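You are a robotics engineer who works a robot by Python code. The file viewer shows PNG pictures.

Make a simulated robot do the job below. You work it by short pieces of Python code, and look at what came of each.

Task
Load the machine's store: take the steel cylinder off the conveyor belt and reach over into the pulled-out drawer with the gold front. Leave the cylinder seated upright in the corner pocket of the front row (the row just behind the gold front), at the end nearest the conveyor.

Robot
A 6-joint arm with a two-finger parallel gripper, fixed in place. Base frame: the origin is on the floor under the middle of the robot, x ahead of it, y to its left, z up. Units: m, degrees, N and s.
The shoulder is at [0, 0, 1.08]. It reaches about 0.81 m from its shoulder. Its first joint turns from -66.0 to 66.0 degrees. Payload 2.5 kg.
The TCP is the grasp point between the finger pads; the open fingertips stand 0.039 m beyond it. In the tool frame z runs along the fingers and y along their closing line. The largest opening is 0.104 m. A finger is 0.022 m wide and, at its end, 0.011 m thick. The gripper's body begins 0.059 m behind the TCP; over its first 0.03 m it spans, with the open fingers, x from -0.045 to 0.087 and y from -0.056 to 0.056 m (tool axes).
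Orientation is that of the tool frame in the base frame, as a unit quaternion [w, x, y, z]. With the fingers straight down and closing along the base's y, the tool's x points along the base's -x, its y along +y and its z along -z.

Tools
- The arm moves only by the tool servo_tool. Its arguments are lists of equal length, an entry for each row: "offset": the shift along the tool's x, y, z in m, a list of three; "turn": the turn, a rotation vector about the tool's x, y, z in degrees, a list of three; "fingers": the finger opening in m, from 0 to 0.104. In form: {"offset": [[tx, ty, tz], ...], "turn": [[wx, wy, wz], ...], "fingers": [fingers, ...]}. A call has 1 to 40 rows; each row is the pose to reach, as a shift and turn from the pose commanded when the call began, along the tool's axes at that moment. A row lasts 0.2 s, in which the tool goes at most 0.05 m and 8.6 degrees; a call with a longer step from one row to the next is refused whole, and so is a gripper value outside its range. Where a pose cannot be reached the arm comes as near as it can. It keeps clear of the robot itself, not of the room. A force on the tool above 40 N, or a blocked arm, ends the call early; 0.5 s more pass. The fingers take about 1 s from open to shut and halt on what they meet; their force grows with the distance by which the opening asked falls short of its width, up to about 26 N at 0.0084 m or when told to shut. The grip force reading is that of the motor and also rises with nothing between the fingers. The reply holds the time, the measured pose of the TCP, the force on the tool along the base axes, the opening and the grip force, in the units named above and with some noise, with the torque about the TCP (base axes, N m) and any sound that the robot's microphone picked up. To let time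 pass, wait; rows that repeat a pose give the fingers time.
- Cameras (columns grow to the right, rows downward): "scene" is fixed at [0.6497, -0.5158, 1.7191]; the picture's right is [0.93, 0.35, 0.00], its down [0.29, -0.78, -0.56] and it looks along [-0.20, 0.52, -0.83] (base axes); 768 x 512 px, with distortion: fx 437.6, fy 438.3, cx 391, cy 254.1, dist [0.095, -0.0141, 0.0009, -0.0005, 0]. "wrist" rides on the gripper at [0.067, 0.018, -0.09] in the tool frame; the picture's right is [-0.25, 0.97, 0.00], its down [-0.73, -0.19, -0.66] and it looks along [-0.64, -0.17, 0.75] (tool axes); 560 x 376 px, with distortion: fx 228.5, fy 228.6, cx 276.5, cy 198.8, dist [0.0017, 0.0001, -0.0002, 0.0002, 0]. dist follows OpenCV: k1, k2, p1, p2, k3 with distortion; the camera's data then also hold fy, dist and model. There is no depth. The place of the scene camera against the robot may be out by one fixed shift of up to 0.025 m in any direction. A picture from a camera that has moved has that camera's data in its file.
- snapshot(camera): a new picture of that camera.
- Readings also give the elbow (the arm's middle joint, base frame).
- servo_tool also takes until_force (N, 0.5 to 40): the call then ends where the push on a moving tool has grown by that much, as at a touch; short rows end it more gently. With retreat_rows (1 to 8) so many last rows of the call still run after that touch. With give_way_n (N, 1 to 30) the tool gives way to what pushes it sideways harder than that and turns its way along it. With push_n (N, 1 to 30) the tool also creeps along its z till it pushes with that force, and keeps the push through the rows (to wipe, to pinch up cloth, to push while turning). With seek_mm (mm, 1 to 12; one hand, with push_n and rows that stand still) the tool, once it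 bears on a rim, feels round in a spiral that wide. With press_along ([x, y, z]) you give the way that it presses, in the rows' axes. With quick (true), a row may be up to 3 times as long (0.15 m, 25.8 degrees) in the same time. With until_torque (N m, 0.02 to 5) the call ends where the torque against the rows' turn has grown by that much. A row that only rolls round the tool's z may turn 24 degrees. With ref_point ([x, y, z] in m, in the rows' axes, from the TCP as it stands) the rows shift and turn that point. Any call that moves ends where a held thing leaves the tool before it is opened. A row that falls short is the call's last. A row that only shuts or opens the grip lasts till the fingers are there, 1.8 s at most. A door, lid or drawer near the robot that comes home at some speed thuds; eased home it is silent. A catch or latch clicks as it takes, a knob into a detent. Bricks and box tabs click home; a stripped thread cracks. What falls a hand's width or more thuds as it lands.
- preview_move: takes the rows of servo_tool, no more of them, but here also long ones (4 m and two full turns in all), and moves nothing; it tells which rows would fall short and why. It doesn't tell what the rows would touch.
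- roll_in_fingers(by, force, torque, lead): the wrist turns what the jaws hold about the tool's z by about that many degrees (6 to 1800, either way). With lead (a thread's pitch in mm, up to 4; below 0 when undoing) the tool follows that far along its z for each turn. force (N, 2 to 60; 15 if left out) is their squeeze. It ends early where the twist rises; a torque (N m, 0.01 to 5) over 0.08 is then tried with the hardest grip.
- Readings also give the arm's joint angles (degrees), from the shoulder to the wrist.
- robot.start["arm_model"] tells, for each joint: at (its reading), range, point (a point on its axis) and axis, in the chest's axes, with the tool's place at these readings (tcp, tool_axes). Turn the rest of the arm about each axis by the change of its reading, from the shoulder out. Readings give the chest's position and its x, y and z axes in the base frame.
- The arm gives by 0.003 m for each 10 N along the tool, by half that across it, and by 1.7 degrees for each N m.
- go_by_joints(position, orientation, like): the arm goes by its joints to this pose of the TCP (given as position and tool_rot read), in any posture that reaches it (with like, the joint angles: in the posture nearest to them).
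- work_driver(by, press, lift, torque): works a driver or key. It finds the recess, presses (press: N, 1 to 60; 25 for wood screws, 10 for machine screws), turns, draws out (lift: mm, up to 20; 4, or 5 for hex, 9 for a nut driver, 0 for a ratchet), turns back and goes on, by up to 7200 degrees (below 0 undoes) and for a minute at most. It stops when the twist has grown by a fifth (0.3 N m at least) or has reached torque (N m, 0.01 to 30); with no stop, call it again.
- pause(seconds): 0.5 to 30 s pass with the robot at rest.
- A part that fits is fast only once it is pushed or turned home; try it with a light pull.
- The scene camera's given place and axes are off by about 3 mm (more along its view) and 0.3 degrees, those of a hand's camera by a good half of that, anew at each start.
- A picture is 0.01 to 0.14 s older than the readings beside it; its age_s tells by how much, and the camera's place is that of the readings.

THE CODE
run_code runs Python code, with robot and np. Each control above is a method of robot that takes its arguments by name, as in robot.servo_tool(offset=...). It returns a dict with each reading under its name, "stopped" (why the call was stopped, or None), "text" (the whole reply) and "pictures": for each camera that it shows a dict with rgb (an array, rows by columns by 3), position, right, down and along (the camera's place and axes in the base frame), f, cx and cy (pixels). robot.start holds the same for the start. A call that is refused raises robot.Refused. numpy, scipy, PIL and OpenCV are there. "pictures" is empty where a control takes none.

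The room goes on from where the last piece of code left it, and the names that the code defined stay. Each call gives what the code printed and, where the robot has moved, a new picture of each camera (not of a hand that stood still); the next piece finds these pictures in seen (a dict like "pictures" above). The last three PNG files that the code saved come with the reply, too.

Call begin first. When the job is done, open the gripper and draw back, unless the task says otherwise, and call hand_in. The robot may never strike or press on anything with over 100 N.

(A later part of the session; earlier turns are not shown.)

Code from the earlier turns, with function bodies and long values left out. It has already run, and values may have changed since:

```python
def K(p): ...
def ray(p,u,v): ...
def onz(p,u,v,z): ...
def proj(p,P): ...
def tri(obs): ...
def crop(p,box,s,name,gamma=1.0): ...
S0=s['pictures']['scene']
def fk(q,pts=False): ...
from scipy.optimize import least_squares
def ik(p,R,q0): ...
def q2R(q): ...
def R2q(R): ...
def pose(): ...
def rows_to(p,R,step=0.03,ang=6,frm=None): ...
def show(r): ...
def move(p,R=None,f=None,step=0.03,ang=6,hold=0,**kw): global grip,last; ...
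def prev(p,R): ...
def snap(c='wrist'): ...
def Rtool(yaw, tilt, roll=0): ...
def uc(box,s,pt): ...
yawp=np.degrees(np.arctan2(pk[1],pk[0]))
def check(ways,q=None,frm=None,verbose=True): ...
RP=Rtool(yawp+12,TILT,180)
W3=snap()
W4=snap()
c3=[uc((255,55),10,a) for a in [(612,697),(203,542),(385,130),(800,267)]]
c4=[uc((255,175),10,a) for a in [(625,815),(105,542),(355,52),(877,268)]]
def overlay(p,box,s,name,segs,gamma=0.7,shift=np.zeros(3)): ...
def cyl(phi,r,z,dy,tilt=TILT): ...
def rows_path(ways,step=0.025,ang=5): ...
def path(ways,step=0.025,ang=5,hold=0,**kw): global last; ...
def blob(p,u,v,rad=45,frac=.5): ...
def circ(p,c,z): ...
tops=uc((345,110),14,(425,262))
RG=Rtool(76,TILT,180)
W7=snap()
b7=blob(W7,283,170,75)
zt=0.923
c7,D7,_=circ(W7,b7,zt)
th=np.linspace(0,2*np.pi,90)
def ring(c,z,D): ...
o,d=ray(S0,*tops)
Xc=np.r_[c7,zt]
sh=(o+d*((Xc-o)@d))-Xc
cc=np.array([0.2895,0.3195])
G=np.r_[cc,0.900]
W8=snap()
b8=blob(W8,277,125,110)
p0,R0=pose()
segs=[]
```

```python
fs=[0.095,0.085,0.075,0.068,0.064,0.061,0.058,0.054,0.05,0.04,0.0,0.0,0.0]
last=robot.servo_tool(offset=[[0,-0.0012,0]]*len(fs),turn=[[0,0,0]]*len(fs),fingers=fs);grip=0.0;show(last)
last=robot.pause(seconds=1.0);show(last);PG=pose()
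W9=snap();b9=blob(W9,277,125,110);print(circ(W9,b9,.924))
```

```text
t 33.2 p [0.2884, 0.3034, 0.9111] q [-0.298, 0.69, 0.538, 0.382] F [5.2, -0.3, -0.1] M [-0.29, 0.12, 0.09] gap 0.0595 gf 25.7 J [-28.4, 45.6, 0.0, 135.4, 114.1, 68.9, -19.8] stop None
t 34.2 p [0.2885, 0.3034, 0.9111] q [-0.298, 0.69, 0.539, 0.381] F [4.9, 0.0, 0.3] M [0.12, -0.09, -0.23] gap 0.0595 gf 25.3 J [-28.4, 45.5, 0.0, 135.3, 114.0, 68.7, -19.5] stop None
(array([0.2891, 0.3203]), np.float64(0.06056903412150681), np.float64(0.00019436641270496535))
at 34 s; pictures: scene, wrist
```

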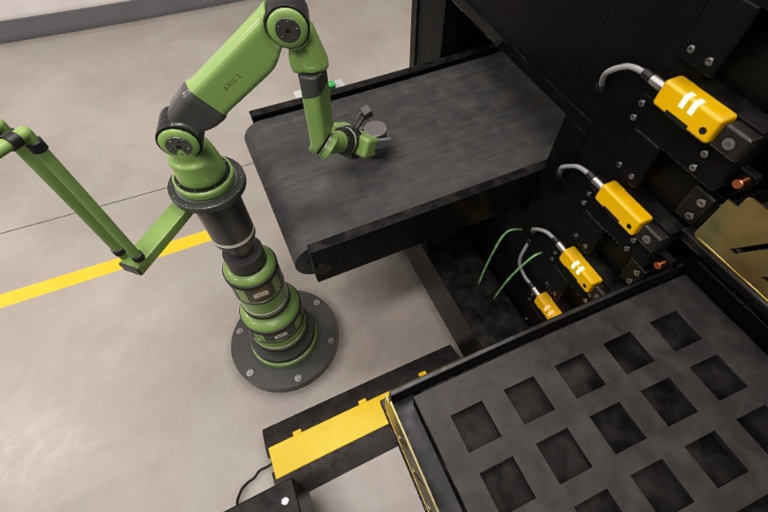

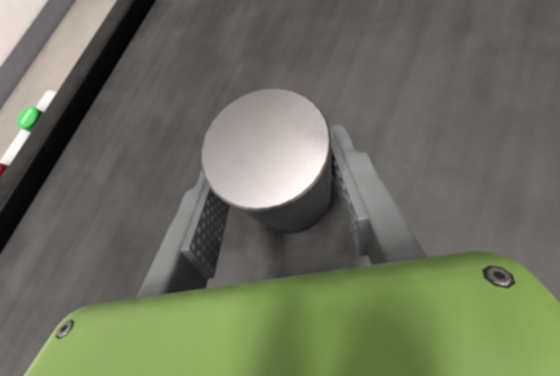

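```python
move(PG[0]+[0,0,0.02],RG,step=0.003,hold=3)
last=robot.pause(seconds=1.5);show(last)
W10=snap();b10=blob(W10,277,135,110);print(b9.mean(0),b10.mean(0),np.ptp(b9,axis=0),np.ptp(b10,axis=0))
```

```text
t 36.3 p [0.286, 0.3029, 0.9306] q [-0.299, 0.688, 0.539, 0.383] F [-0.1, -0.3, -17.5] M [-0.27, 0.07, 0.0] gap 0.0595 gf 25.7 J [-28.4, 41.5, 0.0, 136.5, 113.2, 66.5, -16.5] stop None
t 37.8 p [0.286, 0.303, 0.9306] q [-0.299, 0.688, 0.539, 0.383] F [0.7, 0.1, -16.8] M [-0.23, 0.09, 0.02] gap 0.0595 gf 26.2 J [-28.4, 41.5, 0.0, 136.5, 113.2, 66.5, -16.5] stop None
[265.2524 148.6693] [264.7436 148.2635] [126.5 119. ] [126.75 119.25]
at 38 s; pictures: scene, wrist
```

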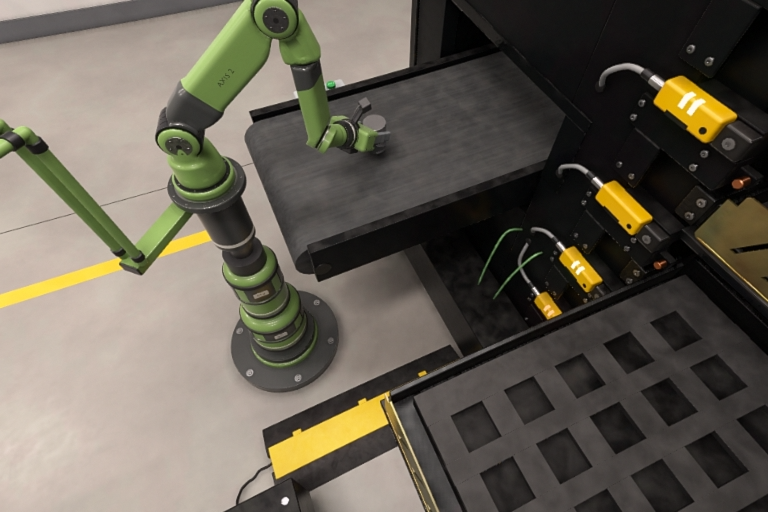

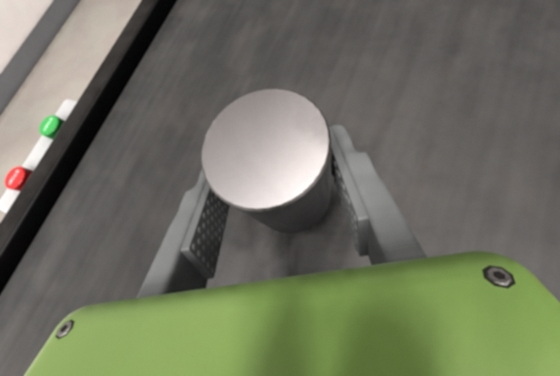

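```python
p0,R0=pose()
waysA=[(np.r_[p0[:2],1.02],RG),cyl(35,0.44,1.03,28),cyl(20,0.48,1.03,26)]
waysB=[cyl(5,0.53,1.03,24),cyl(-8,0.59,1.03,21),cyl(-17,0.66,1.02,17)]
check(waysA+waysB)
path(waysA,step=0.010,ang=2,hold=1)
path(waysB,step=0.012,ang=2,hold=2)
W11=snap();b11=blob(W11,277,135,110);print(b11.mean(0),np.ptp(b11,axis=0))
```

```text
3 [-28.  23.   0. 136. 105.  53.   8.] maxstep 9.1 err 0.0 elbow [0.1359 0.0734 1.3729] wrist [0.2432 0.1314 1.1304]
4 [-19.  23.   0. 131. 105.  49.  13.] maxstep 2.7 err 0.0 elbow [0.1469 0.0497 1.3725] wrist [0.2801 0.0948 1.1404]
5 [ -6.  27.   0. 124. 108.  45.  19.] maxstep 2.8 err 0.0 elbow [0.1724 0.0194 1.362 ] wrist [0.3282 0.0369 1.1404]
5 [  6.  32.   0. 113. 108.  39.  27.] maxstep 2.9 err 0.0 elbow [ 0.1966 -0.0209  1.3456] wrist [ 0.3733 -0.0396  1.1404]
5 [ 16.  39.   0.  99. 106.  32.  39.] maxstep 3.4 err 0.0 elbow [ 0.2177 -0.0645  1.321 ] wrist [ 0.4119 -0.1219  1.1404]
5 [23. 49.  0. 80. 97. 23. 58.] maxstep 5.6 err 0.0 elbow [ 0.2444 -0.1039  1.2777] wrist [ 0.4543 -0.193   1.1304]
t 45.2 p [0.4488, 0.1636, 1.0309] q [-0.192, 0.804, 0.341, 0.448] F [0.6, -0.1, -16.8] M [-0.2, 0.17, 0.0] gap 0.0595 gf 26.3 J [-6.2, 26.6, 0.0, 124.3, 108.1, 45.5, 18.1] stop None
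t 53.5 p [0.6296, -0.1935, 1.0208] q [0.002, 0.876, -0.003, 0.482] F [0.1, -0.7, -17.6] M [0.0, 0.23, 0.0] gap 0.0595 gf 25.4 J [23.0, 48.3, 0.0, 80.3, 96.2, 22.3, 59.3] stop None
[219.9803 187.3675] [189.  203.5]
at 53 s; pictures: scene, wrist
```

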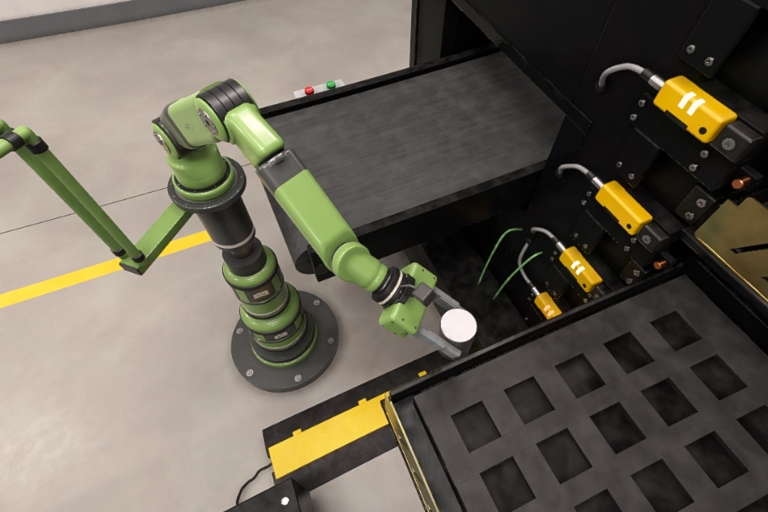

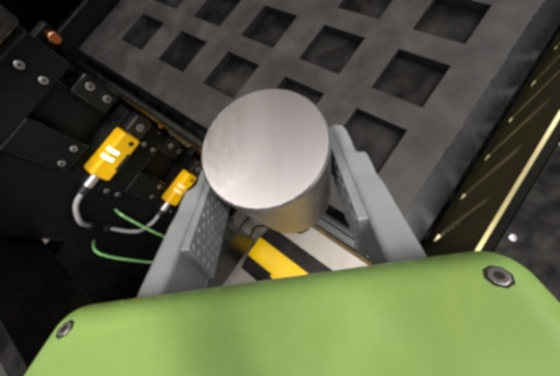

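```python
hp=np.radians(yawp+12);hv=np.array([np.cos(hp),np.sin(hp)])
def above(xy,z): return np.r_[np.array(xy)-0.0165*hv,z]
pk=np.array([0.7238,-0.2868])
check([(above(pk,1.0),RP),(above(pk,0.96),RP),(above(pk,0.917),RP)])
path([(above(pk,1.0),RP),(above(pk,0.96),RP)],step=0.007,ang=2,hold=3)
last=robot.pause(seconds=1.0);show(last)
W12=snap();S12=snap('scene')
crop(W12,(130,20,450,290),4,'a.png',0.7);crop(S12,(400,330,560,490),6,'b.png',0.7)
```

```text
5 [ 26.  73.   0.  32.  31.  26. 129.] maxstep 18.4 err 0.0 elbow [ 0.2913 -0.1395  1.1529] wrist [ 0.533  -0.2553  1.1104]
2 [ 26.  76.   0.  33.  40.  23. 122.] maxstep 4.2 err 0.0 elbow [ 0.2948 -0.1412  1.1327] wrist [ 0.533  -0.2553  1.0704]
2 [ 26.  81.   0.  31.  46.  20. 116.] maxstep 3.9 err 0.0 elbow [ 0.2979 -0.1427  1.1028] wrist [ 0.533  -0.2553  1.0274]
t 59.6 p [0.7105, -0.2841, 0.9612] q [0.039, 0.871, -0.07, 0.485] F [1.6, -0.1, -17.0] M [0.03, 0.28, 0.04] gap 0.0595 gf 25.3 J [25.5, 76.9, 0.0, 31.1, 37.6, 23.3, 123.7] stop None
t 60.6 p [0.7106, -0.284, 0.9609] q [0.039, 0.871, -0.071, 0.485] F [0.9, -0.1, -17.1] M [0.05, 0.23, 0.02] gap 0.0595 gf 25.0 J [25.5, 76.9, 0.0, 31.0, 37.7, 23.3, 123.7] stop None
at 61 s; pictures: scene, wrist, a.png, b.png
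```

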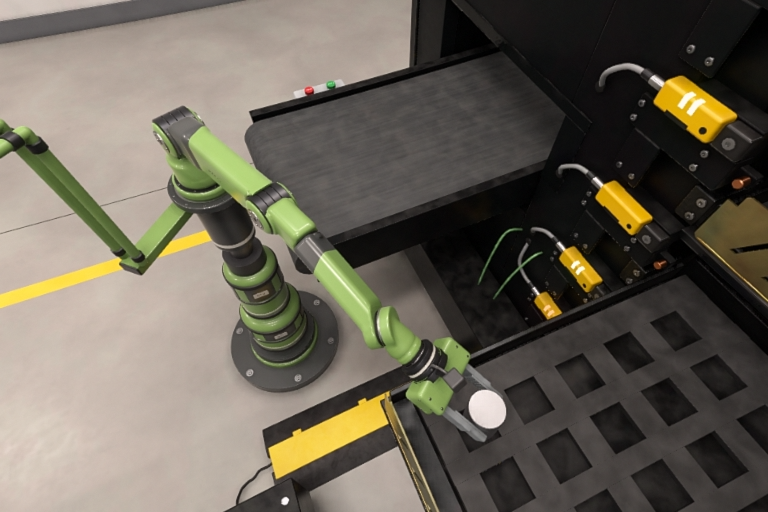

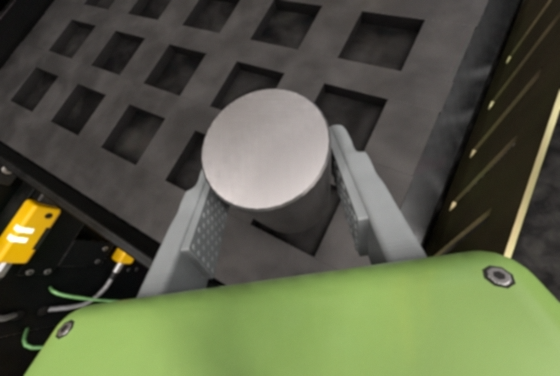

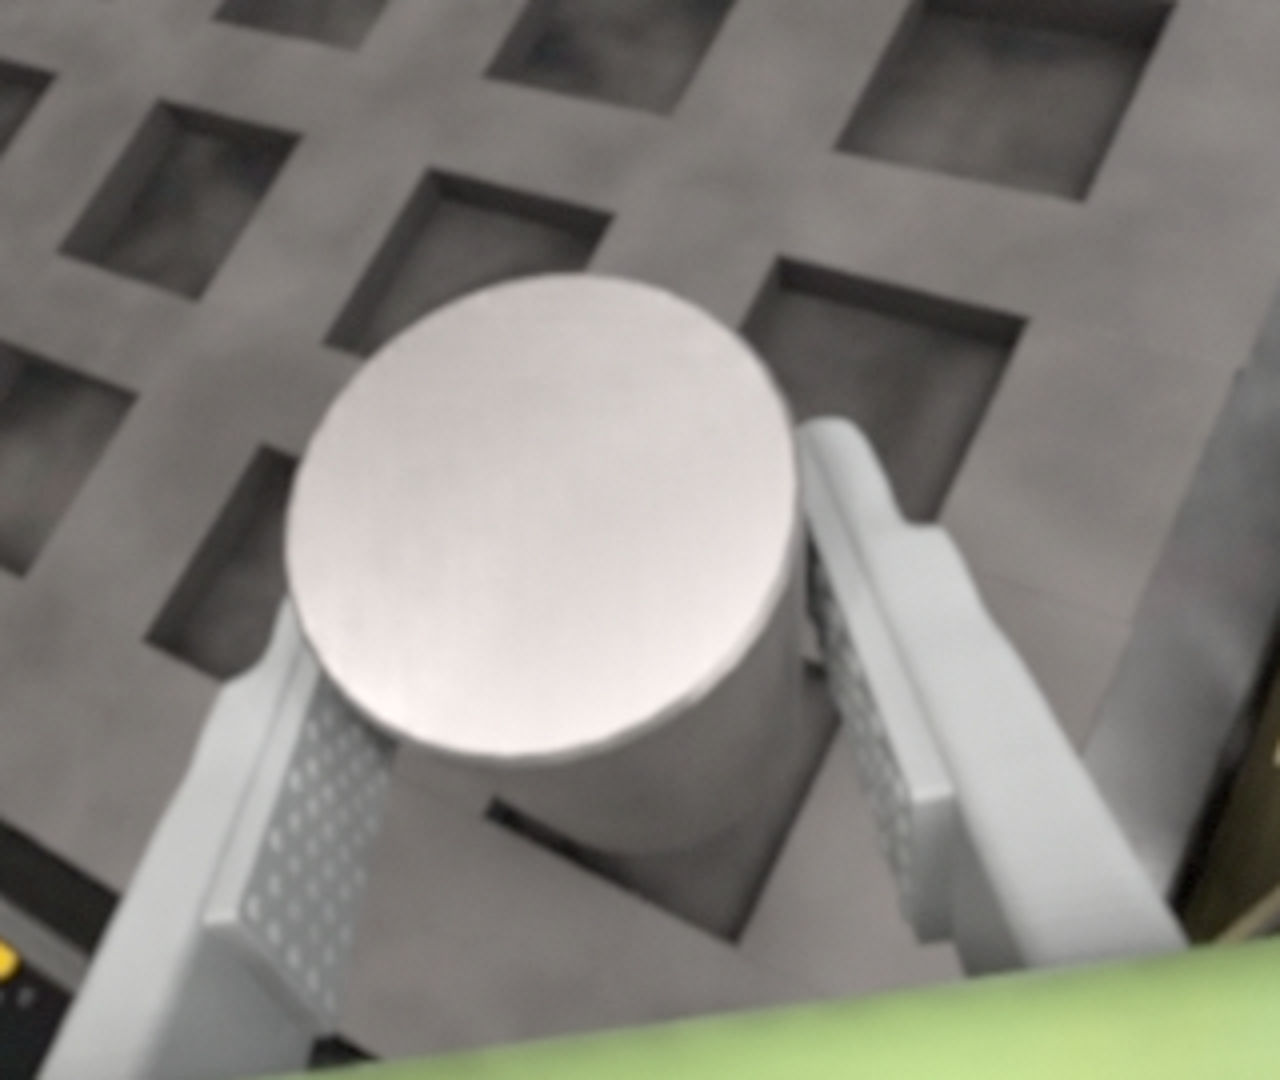

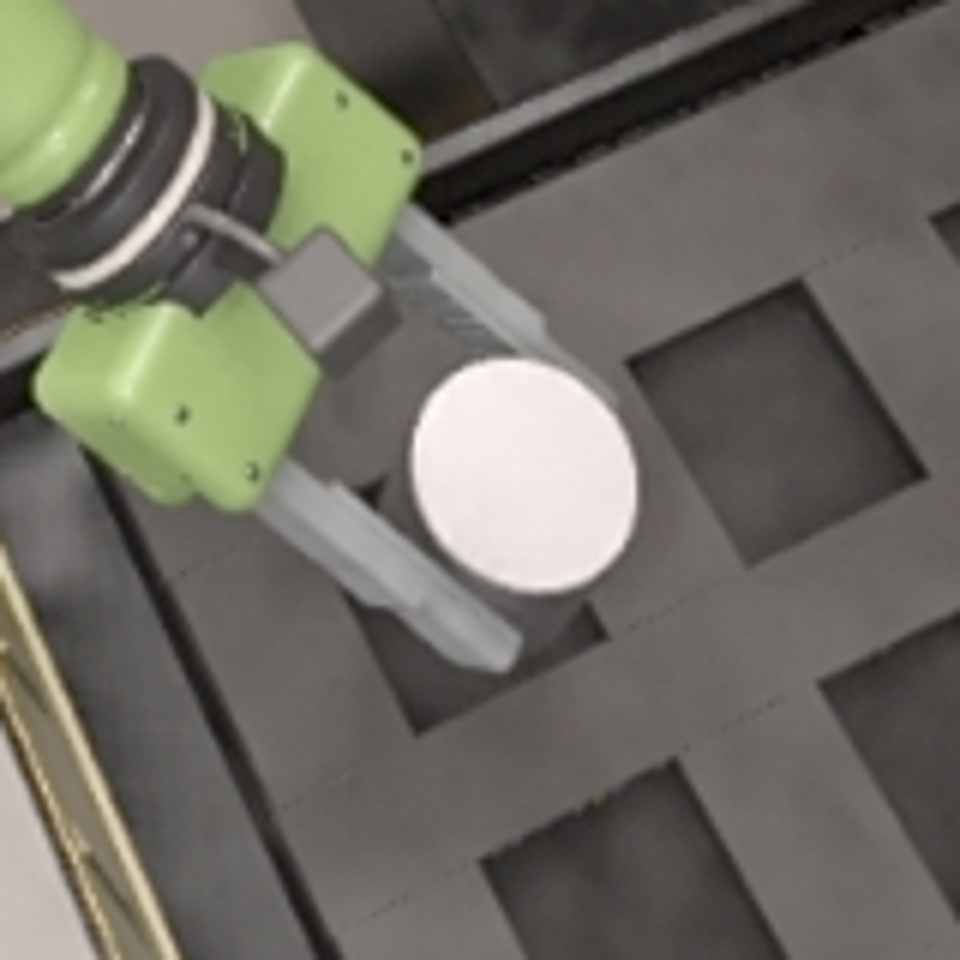

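```python
SG={'A':(-1,-1),'B':(1,-1),'C':(1,1),'D':(-1,1)}
def gridpt(x,i,j,k):
    cx,cy,z,a,sd,pu,pv=x;u=np.array([np.cos(a),np.sin(a)]);v=np.array([np.sin(a),-np.cos(a)])
    return np.r_[np.array([cx,cy])+u*(i*pu+SG[k][0]*sd/2)+v*(j*pv+SG[k][1]*sd/2),z]
o12=[(0,0,'A',738,946),(0,0,'B',484,815),(0,1,'C',780,254),(0,1,'D',1030,319),(0,2,'A',1085,203),(0,2,'B',833,150),(1,0,'B',140,640),(1,0,'C',265,441),(1,1,'B',322,344),(1,1,'C',432,166),(1,1,'D',615,213),(2,1,'A',198,301),(2,1,'B',57,251),(2,1,'C',160,98),(2,1,'D',303,135),(2,0,'A',24,578),(2,0,'D',139,396),(1,2,'A',670,115),(1,2,'B',483,76)]
obs=[(W12,i,j,k,uc((130,20),4,(u,v))) for i,j,k,u,v in o12]
for W,c in ((W3,c3),(W4,c4)):
    obs+=[(W,0,0,k,c[n]) for n,k in enumerate('ABCD')]
def res(x,obs): return np.concatenate([proj(W,gridpt(x,i,j,k))[0]-uv for W,i,j,k,uv in obs])
r=least_squares(res,[.724,-.286,.862,np.pi/4,.0655,.107,.107],args=(obs,),x_scale=.01);xg=r.x;print(xg,np.std(r.fun))
b12=blob(W12,267,150,110,.55);print(b12.mean(0),np.ptp(b12,axis=0))
for z in (0.972,0.974,0.976): print(z,circ(W12,b12,z))
for W,b in ((W8,b8),(W9,b9),(W10,b10)): print(b.mean(0),np.ptp(b,axis=0))
```

```text
[ 0.7243 -0.2852  0.8604  0.7895  0.0651  0.1135  0.0995] 0.4227466041841724
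[265.5477 149.1268] [127.  119.5]
0.972 (array([ 0.7263, -0.2845]), np.float64(0.060999710052422246), np.float64(0.00024202470922089897))
0.974 (array([ 0.725 , -0.2847]), np.float64(0.05965905708422), np.float64(0.00023670548484242614))
0.976 (array([ 0.7237, -0.2849]), np.float64(0.05831840411604136), np.float64(0.00023138626046393794))
[266.5726 146.797 ] [126.75 118.75]
[265.2524 148.6693] [126.5 119. ]
[264.7436 148.2635] [126.75 119.25]
at 61 s; pictures: none, as the robot has not moved
```

```python
def rel(d,step=0.004,hold=2,**kw):
    global last
    R=pose()[1];d=R.T@np.array(d,float);n=int(max(1,np.ceil(np.linalg.norm(d)/step)))
    o=[list(map(float,d*(i+1)/n)) for i in range(n)];o+=[o[-1]]*hold
    last=robot.servo_tool(offset=o,turn=[[0,0,0]]*len(o),fingers=[grip]*len(o),**kw);show(last);return last
rel([-0.001,-0.0006,-0.028],until_force=6)
last=robot.pause(seconds=1.0);show(last)
W13=snap();S13=snap('scene')
b13=blob(W13,267,150,110,.55)
zs=np.linspace(.93,.96,61);zt=zs[np.argmin([abs(circ(W13,b13,z)[1]-.0601) for z in zs])];c13=circ(W13,b13,zt)[0];print(zt,c13)
segs=[([gridpt(xg,i,j,k) for k in 'ABCDA'],'cyan') for i in range(3) for j in range(3)]
overlay(W13,(130,20,450,290),4,'a.png',segs+[(ring(c13,zt,.06),'red'),(ring(c13,zt-.08,.06),'yellow')]);crop(S13,(400,330,560,490),6,'b.png',0.7)
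```

```text
t 62.8 p [0.7092, -0.284, 0.9304] q [0.039, 0.871, -0.071, 0.485] F [-1.0, -0.2, -17.7] M [0.04, 0.27, 0.03] gap 0.0595 gf 25.5 J [25.6, 79.6, 0.0, 31.5, 45.0, 20.9, 117.2] stop None
t 63.8 p [0.7092, -0.2839, 0.9304] q [0.039, 0.871, -0.071, 0.485] F [0.0, 0.0, -17.9] M [0.03, 0.25, -0.01] gap 0.0595 gf 25.3 J [25.6, 79.6, 0.0, 31.5, 45.0, 20.9, 117.2] stop None
0.946 [ 0.7239 -0.2851]
at 64 s; pictures: scene, wrist, a.png, b.png
```

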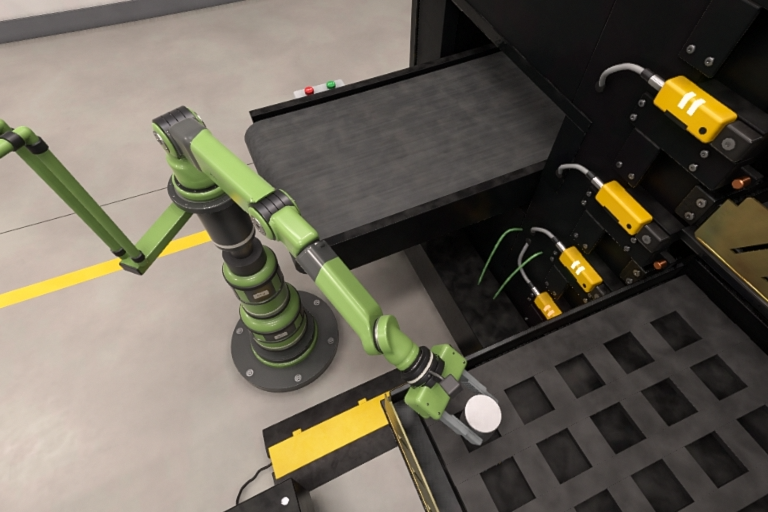

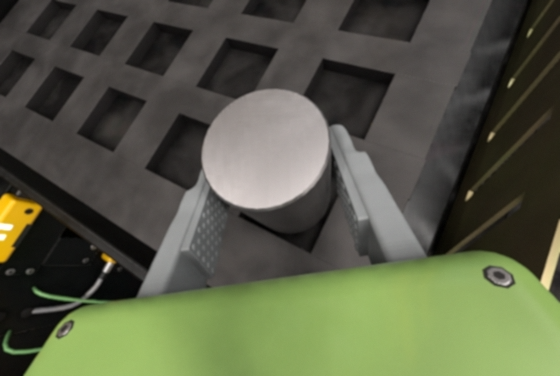

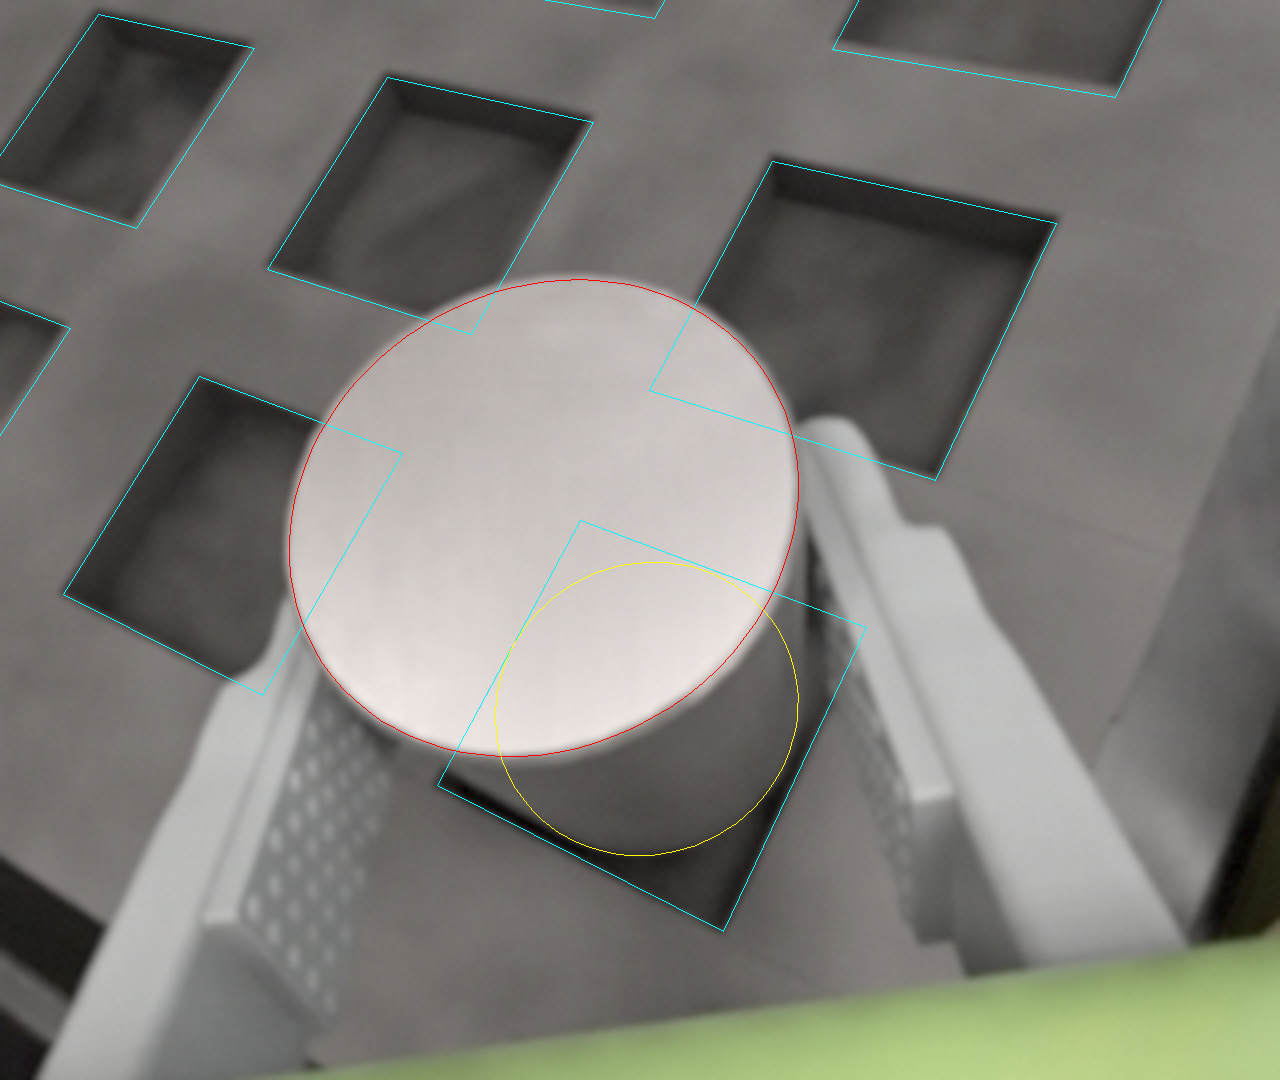

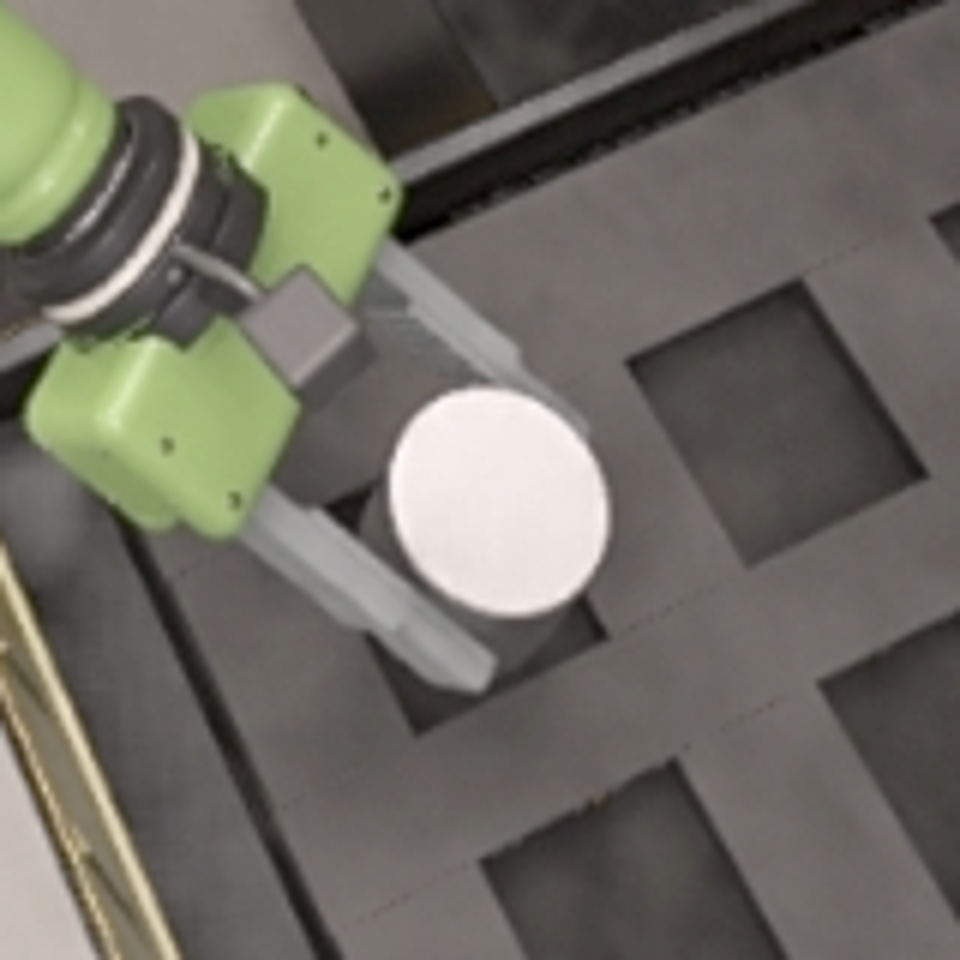

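```python
rel([0,0,-0.024],step=0.0012,hold=1,until_force=9)
last=robot.pause(seconds=1.0);show(last)
W14=snap();b14=blob(W14,267,150,110,.55)
zs=np.linspace(.91,.96,101);zt=zs[np.argmin([abs(circ(W14,b14,z)[1]-.0601) for z in zs])];c14=circ(W14,b14,zt)[0];print(zt,c14)
crop(W14,(130,20,450,290),4,'a.png',0.6)
```

```text
t 68.4 p [0.7092, -0.2837, 0.9103] q [0.039, 0.871, -0.071, 0.485] F [-0.6, 0.0, -16.8] M [0.02, 0.28, 0.0] gap 0.0595 gf 25.6 J [25.5, 82.6, 0.0, 29.4, 47.2, 20.2, 115.3] stop None
t 69.4 p [0.7091, -0.2836, 0.9104] q [0.039, 0.871, -0.071, 0.485] F [0.4, -0.2, -16.9] M [0.04, 0.24, 0.0] gap 0.0595 gf 25.6 J [25.5, 82.5, 0.0, 29.5, 47.3, 20.2, 115.2] stop None
0.9235 [ 0.7231 -0.2839]
at 69 s; pictures: scene, wrist, a.png
```

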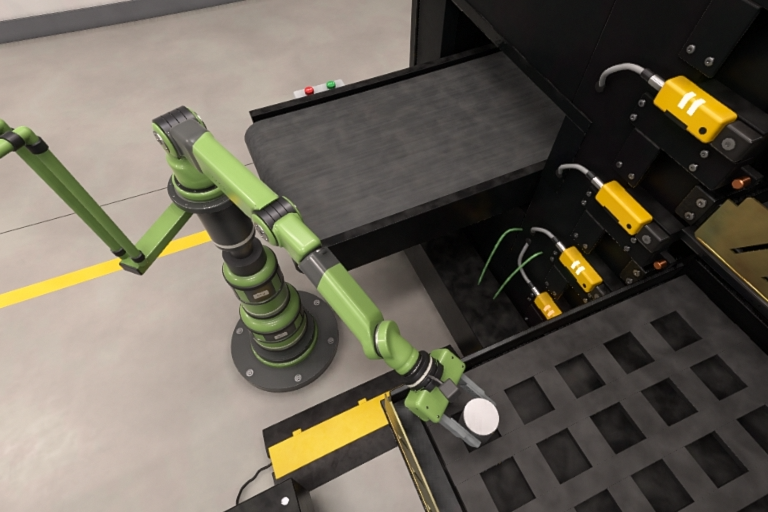

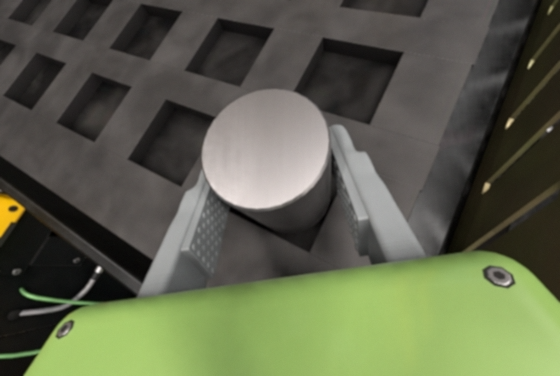

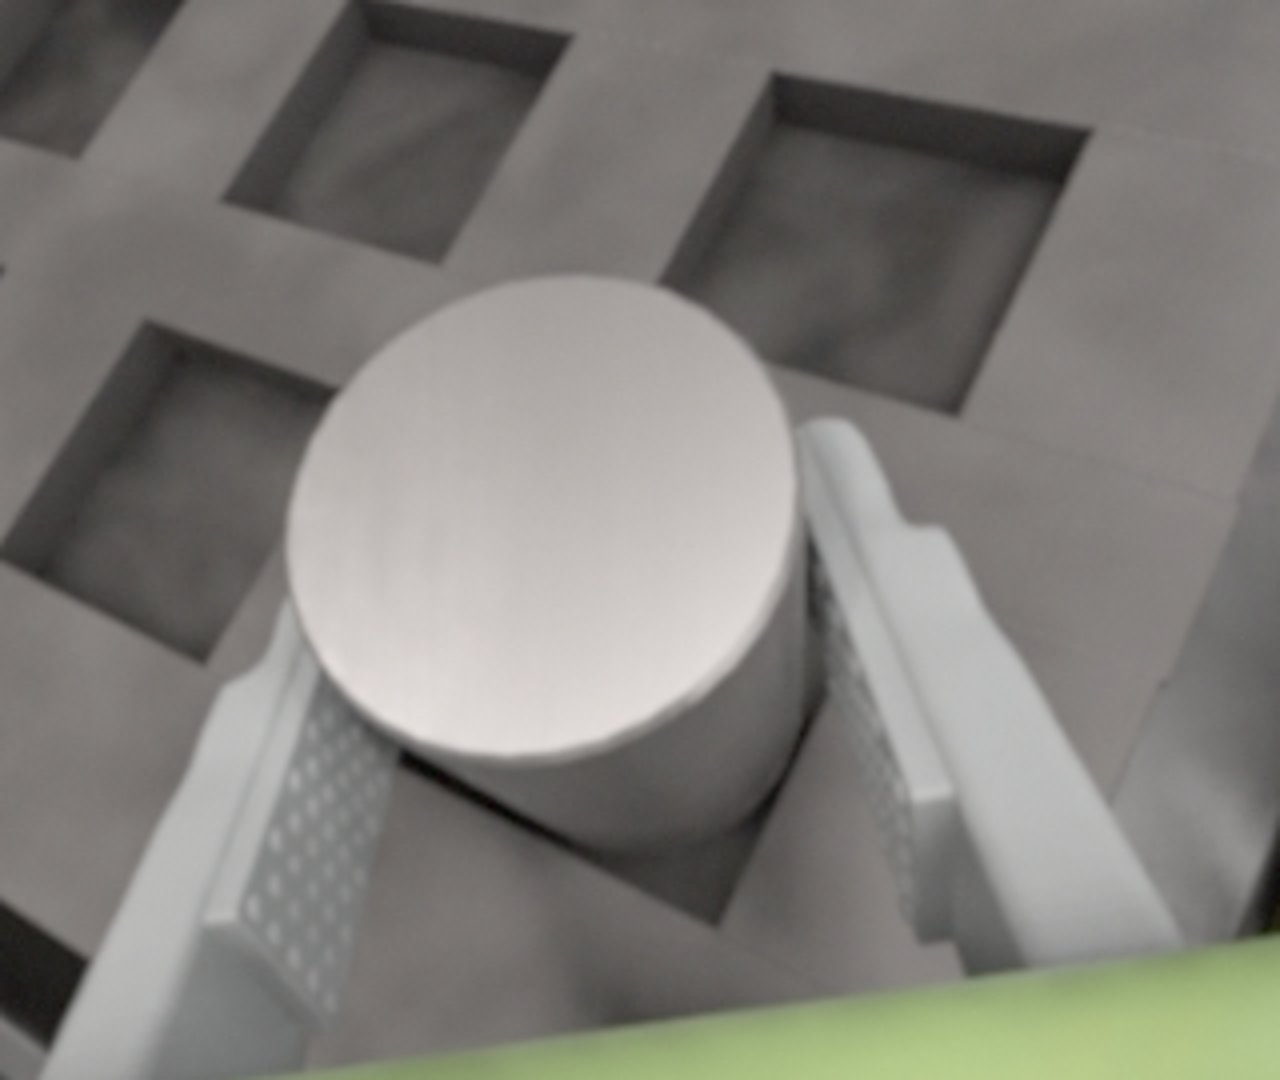

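```python
for dz in (0,.012,.016,.02,.024): print(dz,(proj(W14,gridpt(xg,0,1,'C')-[0,0,dz])+.5-[130,20])*4)
rel([0,0,-0.010],step=0.0006,hold=1,until_force=9)
last=robot.pause(seconds=1.0);show(last)
```

```text
0 [[772.8854  68.7438]]
0.012 [[774.2494 118.8542]]
0.016 [[774.6721 134.3559]]
0.02 [[775.0802 149.3099]]
0.024 [[775.4743 163.7447]]
t 71.6 p [0.7069, -0.2823, 0.9099] q [0.039, 0.87, -0.072, 0.486] F [0.5, 1.6, -11.0] M [0.13, 0.33, 0.0] gap 0.0595 gf 25.5 J [25.6, 81.6, 0.0, 31.7, 51.3, 19.4, 111.5] stop stopped in row 8: the force on the tool changed by as much as was asked; the commanded pose now lies on the row's line, as far along as the tool got
t 72.6 p [0.7079, -0.2849, 0.9099] q [0.04, 0.87, -0.072, 0.486] F [0.0, 2.2, -10.9] M [0.05, 0.33, 0.0] gap 0.0595 gf 25.1 J [25.7, 82.2, 0.0, 30.4, 49.3, 19.8, 113.1] stop None
at 73 s; pictures: scene, wrist
```

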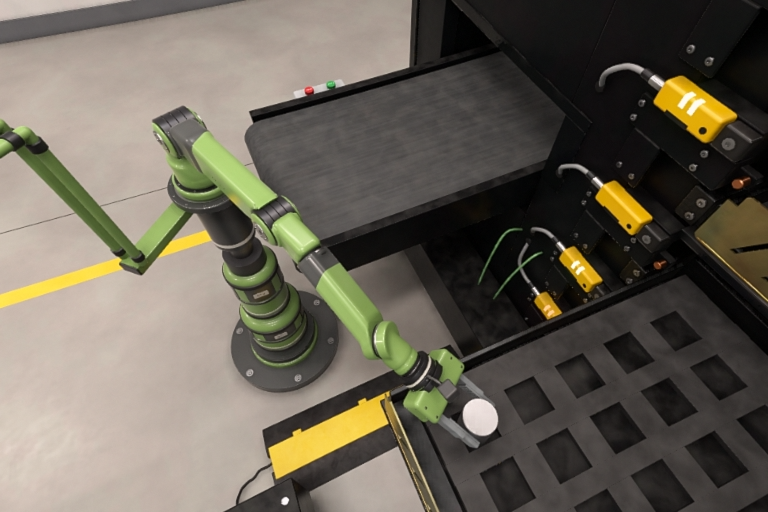

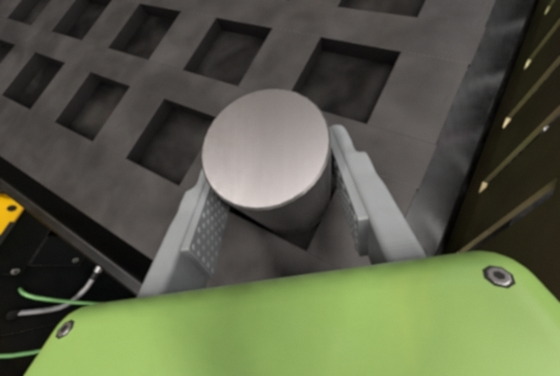

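```python
rel([0,0,-0.002],step=0.0005,hold=2,until_force=12)
last=robot.pause(seconds=1.0);show(last)
```

```text
t 73.9 p [0.7086, -0.2853, 0.9092] q [0.041, 0.87, -0.072, 0.485] F [-2.7, -0.3, -6.8] M [0.09, 0.34, 0.01] gap 0.0595 gf 25.4 J [25.7, 82.6, 0.0, 29.5, 48.3, 20.0, 114.1] stop None
t 74.9 p [0.7086, -0.2853, 0.9092] q [0.041, 0.87, -0.072, 0.485] F [-3.3, -0.3, -6.3] M [0.06, 0.4, 0.01] gap 0.0595 gf 25.0 J [25.7, 82.6, 0.0, 29.5, 48.3, 20.0, 114.1] stop None
at 75 s; pictures: scene, wrist
```

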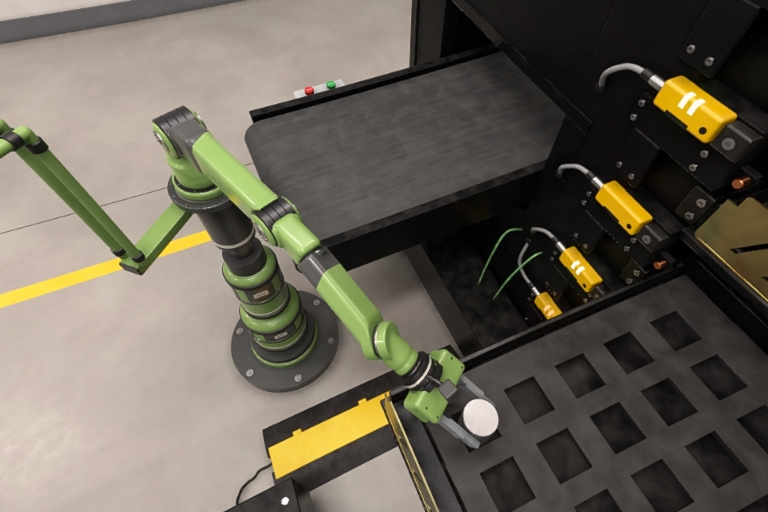

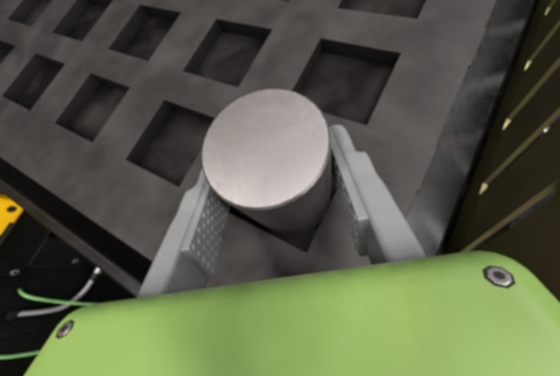

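```python
rel([0,0,-0.0015],step=0.0005,hold=2,until_force=12)
fs=[0.05,0.054,0.058,0.062,0.066,0.07,0.075,0.08,0.085,0.09,0.09,0.09]
last=robot.servo_tool(offset=[[0,0,0]]*len(fs),turn=[[0,0,0]]*len(fs),fingers=fs);grip=0.09;show(last);print(last['text'])
W15=snap();crop(W15,(130,20,450,290),4,'a.png',0.6)
```

```text
t 76.1 p [0.7086, -0.2853, 0.9092] q [0.04, 0.87, -0.07, 0.487] F [1.3, -1.6, -6.7] M [0.07, 0.3, 0.03] gap 0.0595 gf 25.3 J [25.7, 82.5, 0.0, 29.8, 49.2, 19.8, 113.3] stop None
t 80.8 p [0.7084, -0.2854, 0.9095] q [0.04, 0.87, -0.07, 0.486] F [-0.2, 0.6, 0.1] M [-0.01, -0.02, 0.01] gap 0.0896 gf 0.0 J [25.7, 82.6, 0.0, 29.6, 48.7, 20.0, 113.6] stop None
clock: 80.8
position: [0.7084, -0.2854, 0.9095]
tool_rot: [0.04, 0.87, -0.07, 0.486]
force: [-0.2, 0.6, 0.1]
mean force: [0.15, 0.01, -1.84]
moment: [-0.01, -0.02, 0.01]
finger_gap: 0.0896
grip_force: 0.0
joint angles: [25.7, 82.6, 0.0, 29.6, 48.7, 20.0, 113.6]
elbow: [0.2995, -0.145, 1.0938]
joints allow a turn about the tool's z of: [60.0, -290.0]
chest position: [0.0007, -0.0007, 1.0798]
chest axes: [[1.0, 0.0, 0.0], [0.0, 1.0, 0.0], [0.0, 0.0, 1.0]]
at 81 s; pictures: scene, wrist, a.png
```

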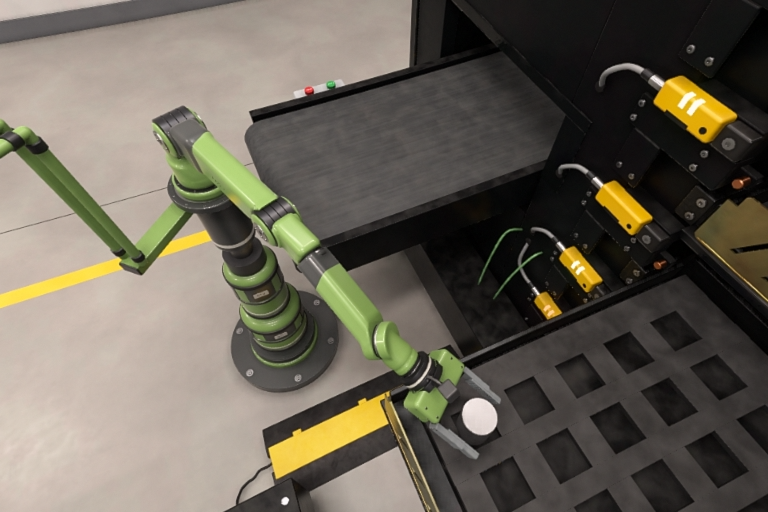

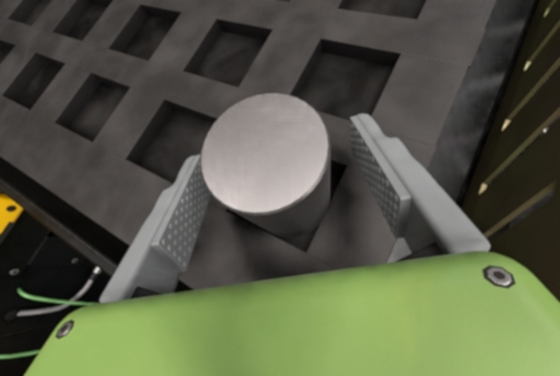

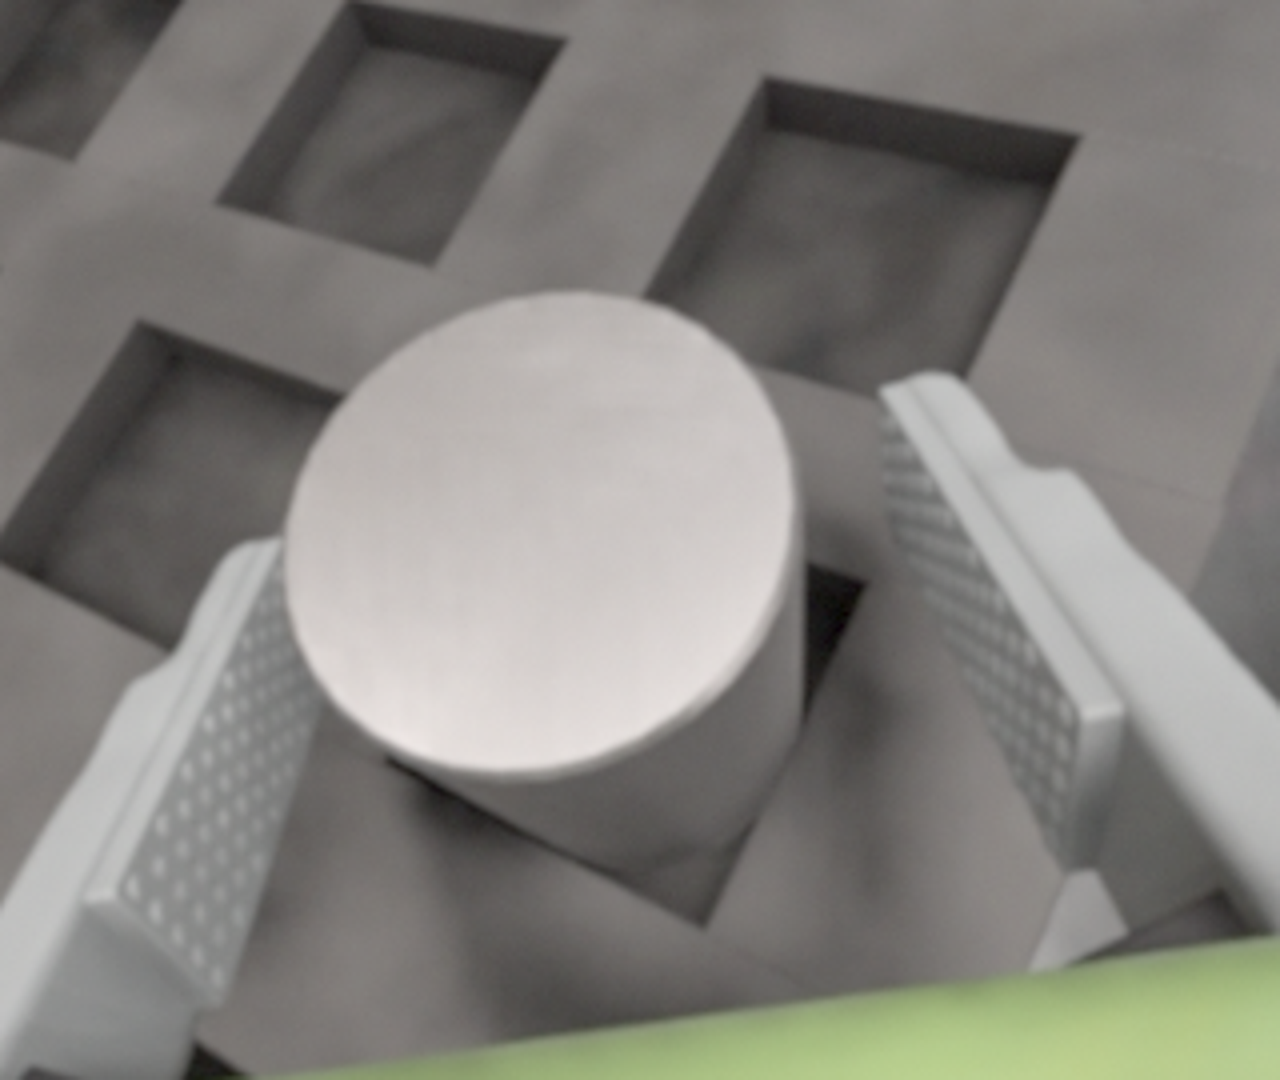

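```python
rel([-0.03*hv[0],-0.03*hv[1],0.075],step=0.007,hold=2,until_force=8)
W16=snap()
b16=blob(W16,*proj(W16,[0.7235,-0.285,0.9235])[0],70,.55)
b15=blob(W15,267,153,110,.55)
for z in (0.92,0.924,0.928): print(z,circ(W15,b15,z),circ(W16,b16,z))
grip=0.104
move([0.58,-0.20,1.08],Rtool(-5,52,180),step=0.015,hold=3)
W17=snap();S17=snap('scene')
segs=[([gridpt(xg,0,0,k) for k in 'ABCDA'],'cyan'),(ring([0.7235,-0.285],.9245,.06),'red'),(ring([0.7235,-0.285],.8445,.06),'yellow')]
u,v=proj(W17,[0.7235,-0.285,0.88])[0].astype(int)
overlay(W17,(u-70,max(0,v-70),u+70,v+70),7,'a.png',segs);crop(S17,(370,350,550,500),6,'b.png',0.6)
```

```text
t 84.7 p [0.6811, -0.2799, 0.9834] q [0.04, 0.87, -0.07, 0.486] F [0.9, -0.1, 0.2] M [-0.01, -0.01, -0.01] gap 0.0896 gf 0.1 J [26.5, 65.6, 0.0, 51.5, 64.9, 18.0, 97.4] stop None
0.92 (array([ 0.7239, -0.2844]), np.float64(0.0633532685775904), np.float64(0.00021946244837595523)) (array([ 0.7227, -0.2863]), np.float64(0.0609506459441644), np.float64(0.00037713749139932855))
0.924 (array([ 0.7214, -0.2849]), np.float64(0.0606857625321864), np.float64(0.0002102219242338237)) (array([ 0.7206, -0.2864]), np.float64(0.05949684401347628), np.float64(0.0003681419638763798))
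0.928 (array([ 0.7188, -0.2854]), np.float64(0.05801825648683043), np.float64(0.0002009814000916727)) (array([ 0.7186, -0.2865]), np.float64(0.05804304208277372), np.float64(0.00035914643635344206))
t 88.5 p [0.5788, -0.1995, 1.0749] q [0.02, 0.898, -0.038, 0.439] F [0.6, -0.2, -0.3] M [-0.02, 0.0, -0.01] gap 0.1035 gf 0.0 J [24.0, 35.8, 0.0, 88.2, 65.5, 18.1, 94.0] stop None
at 88 s; pictures: scene, wrist, a.png, b.png
```

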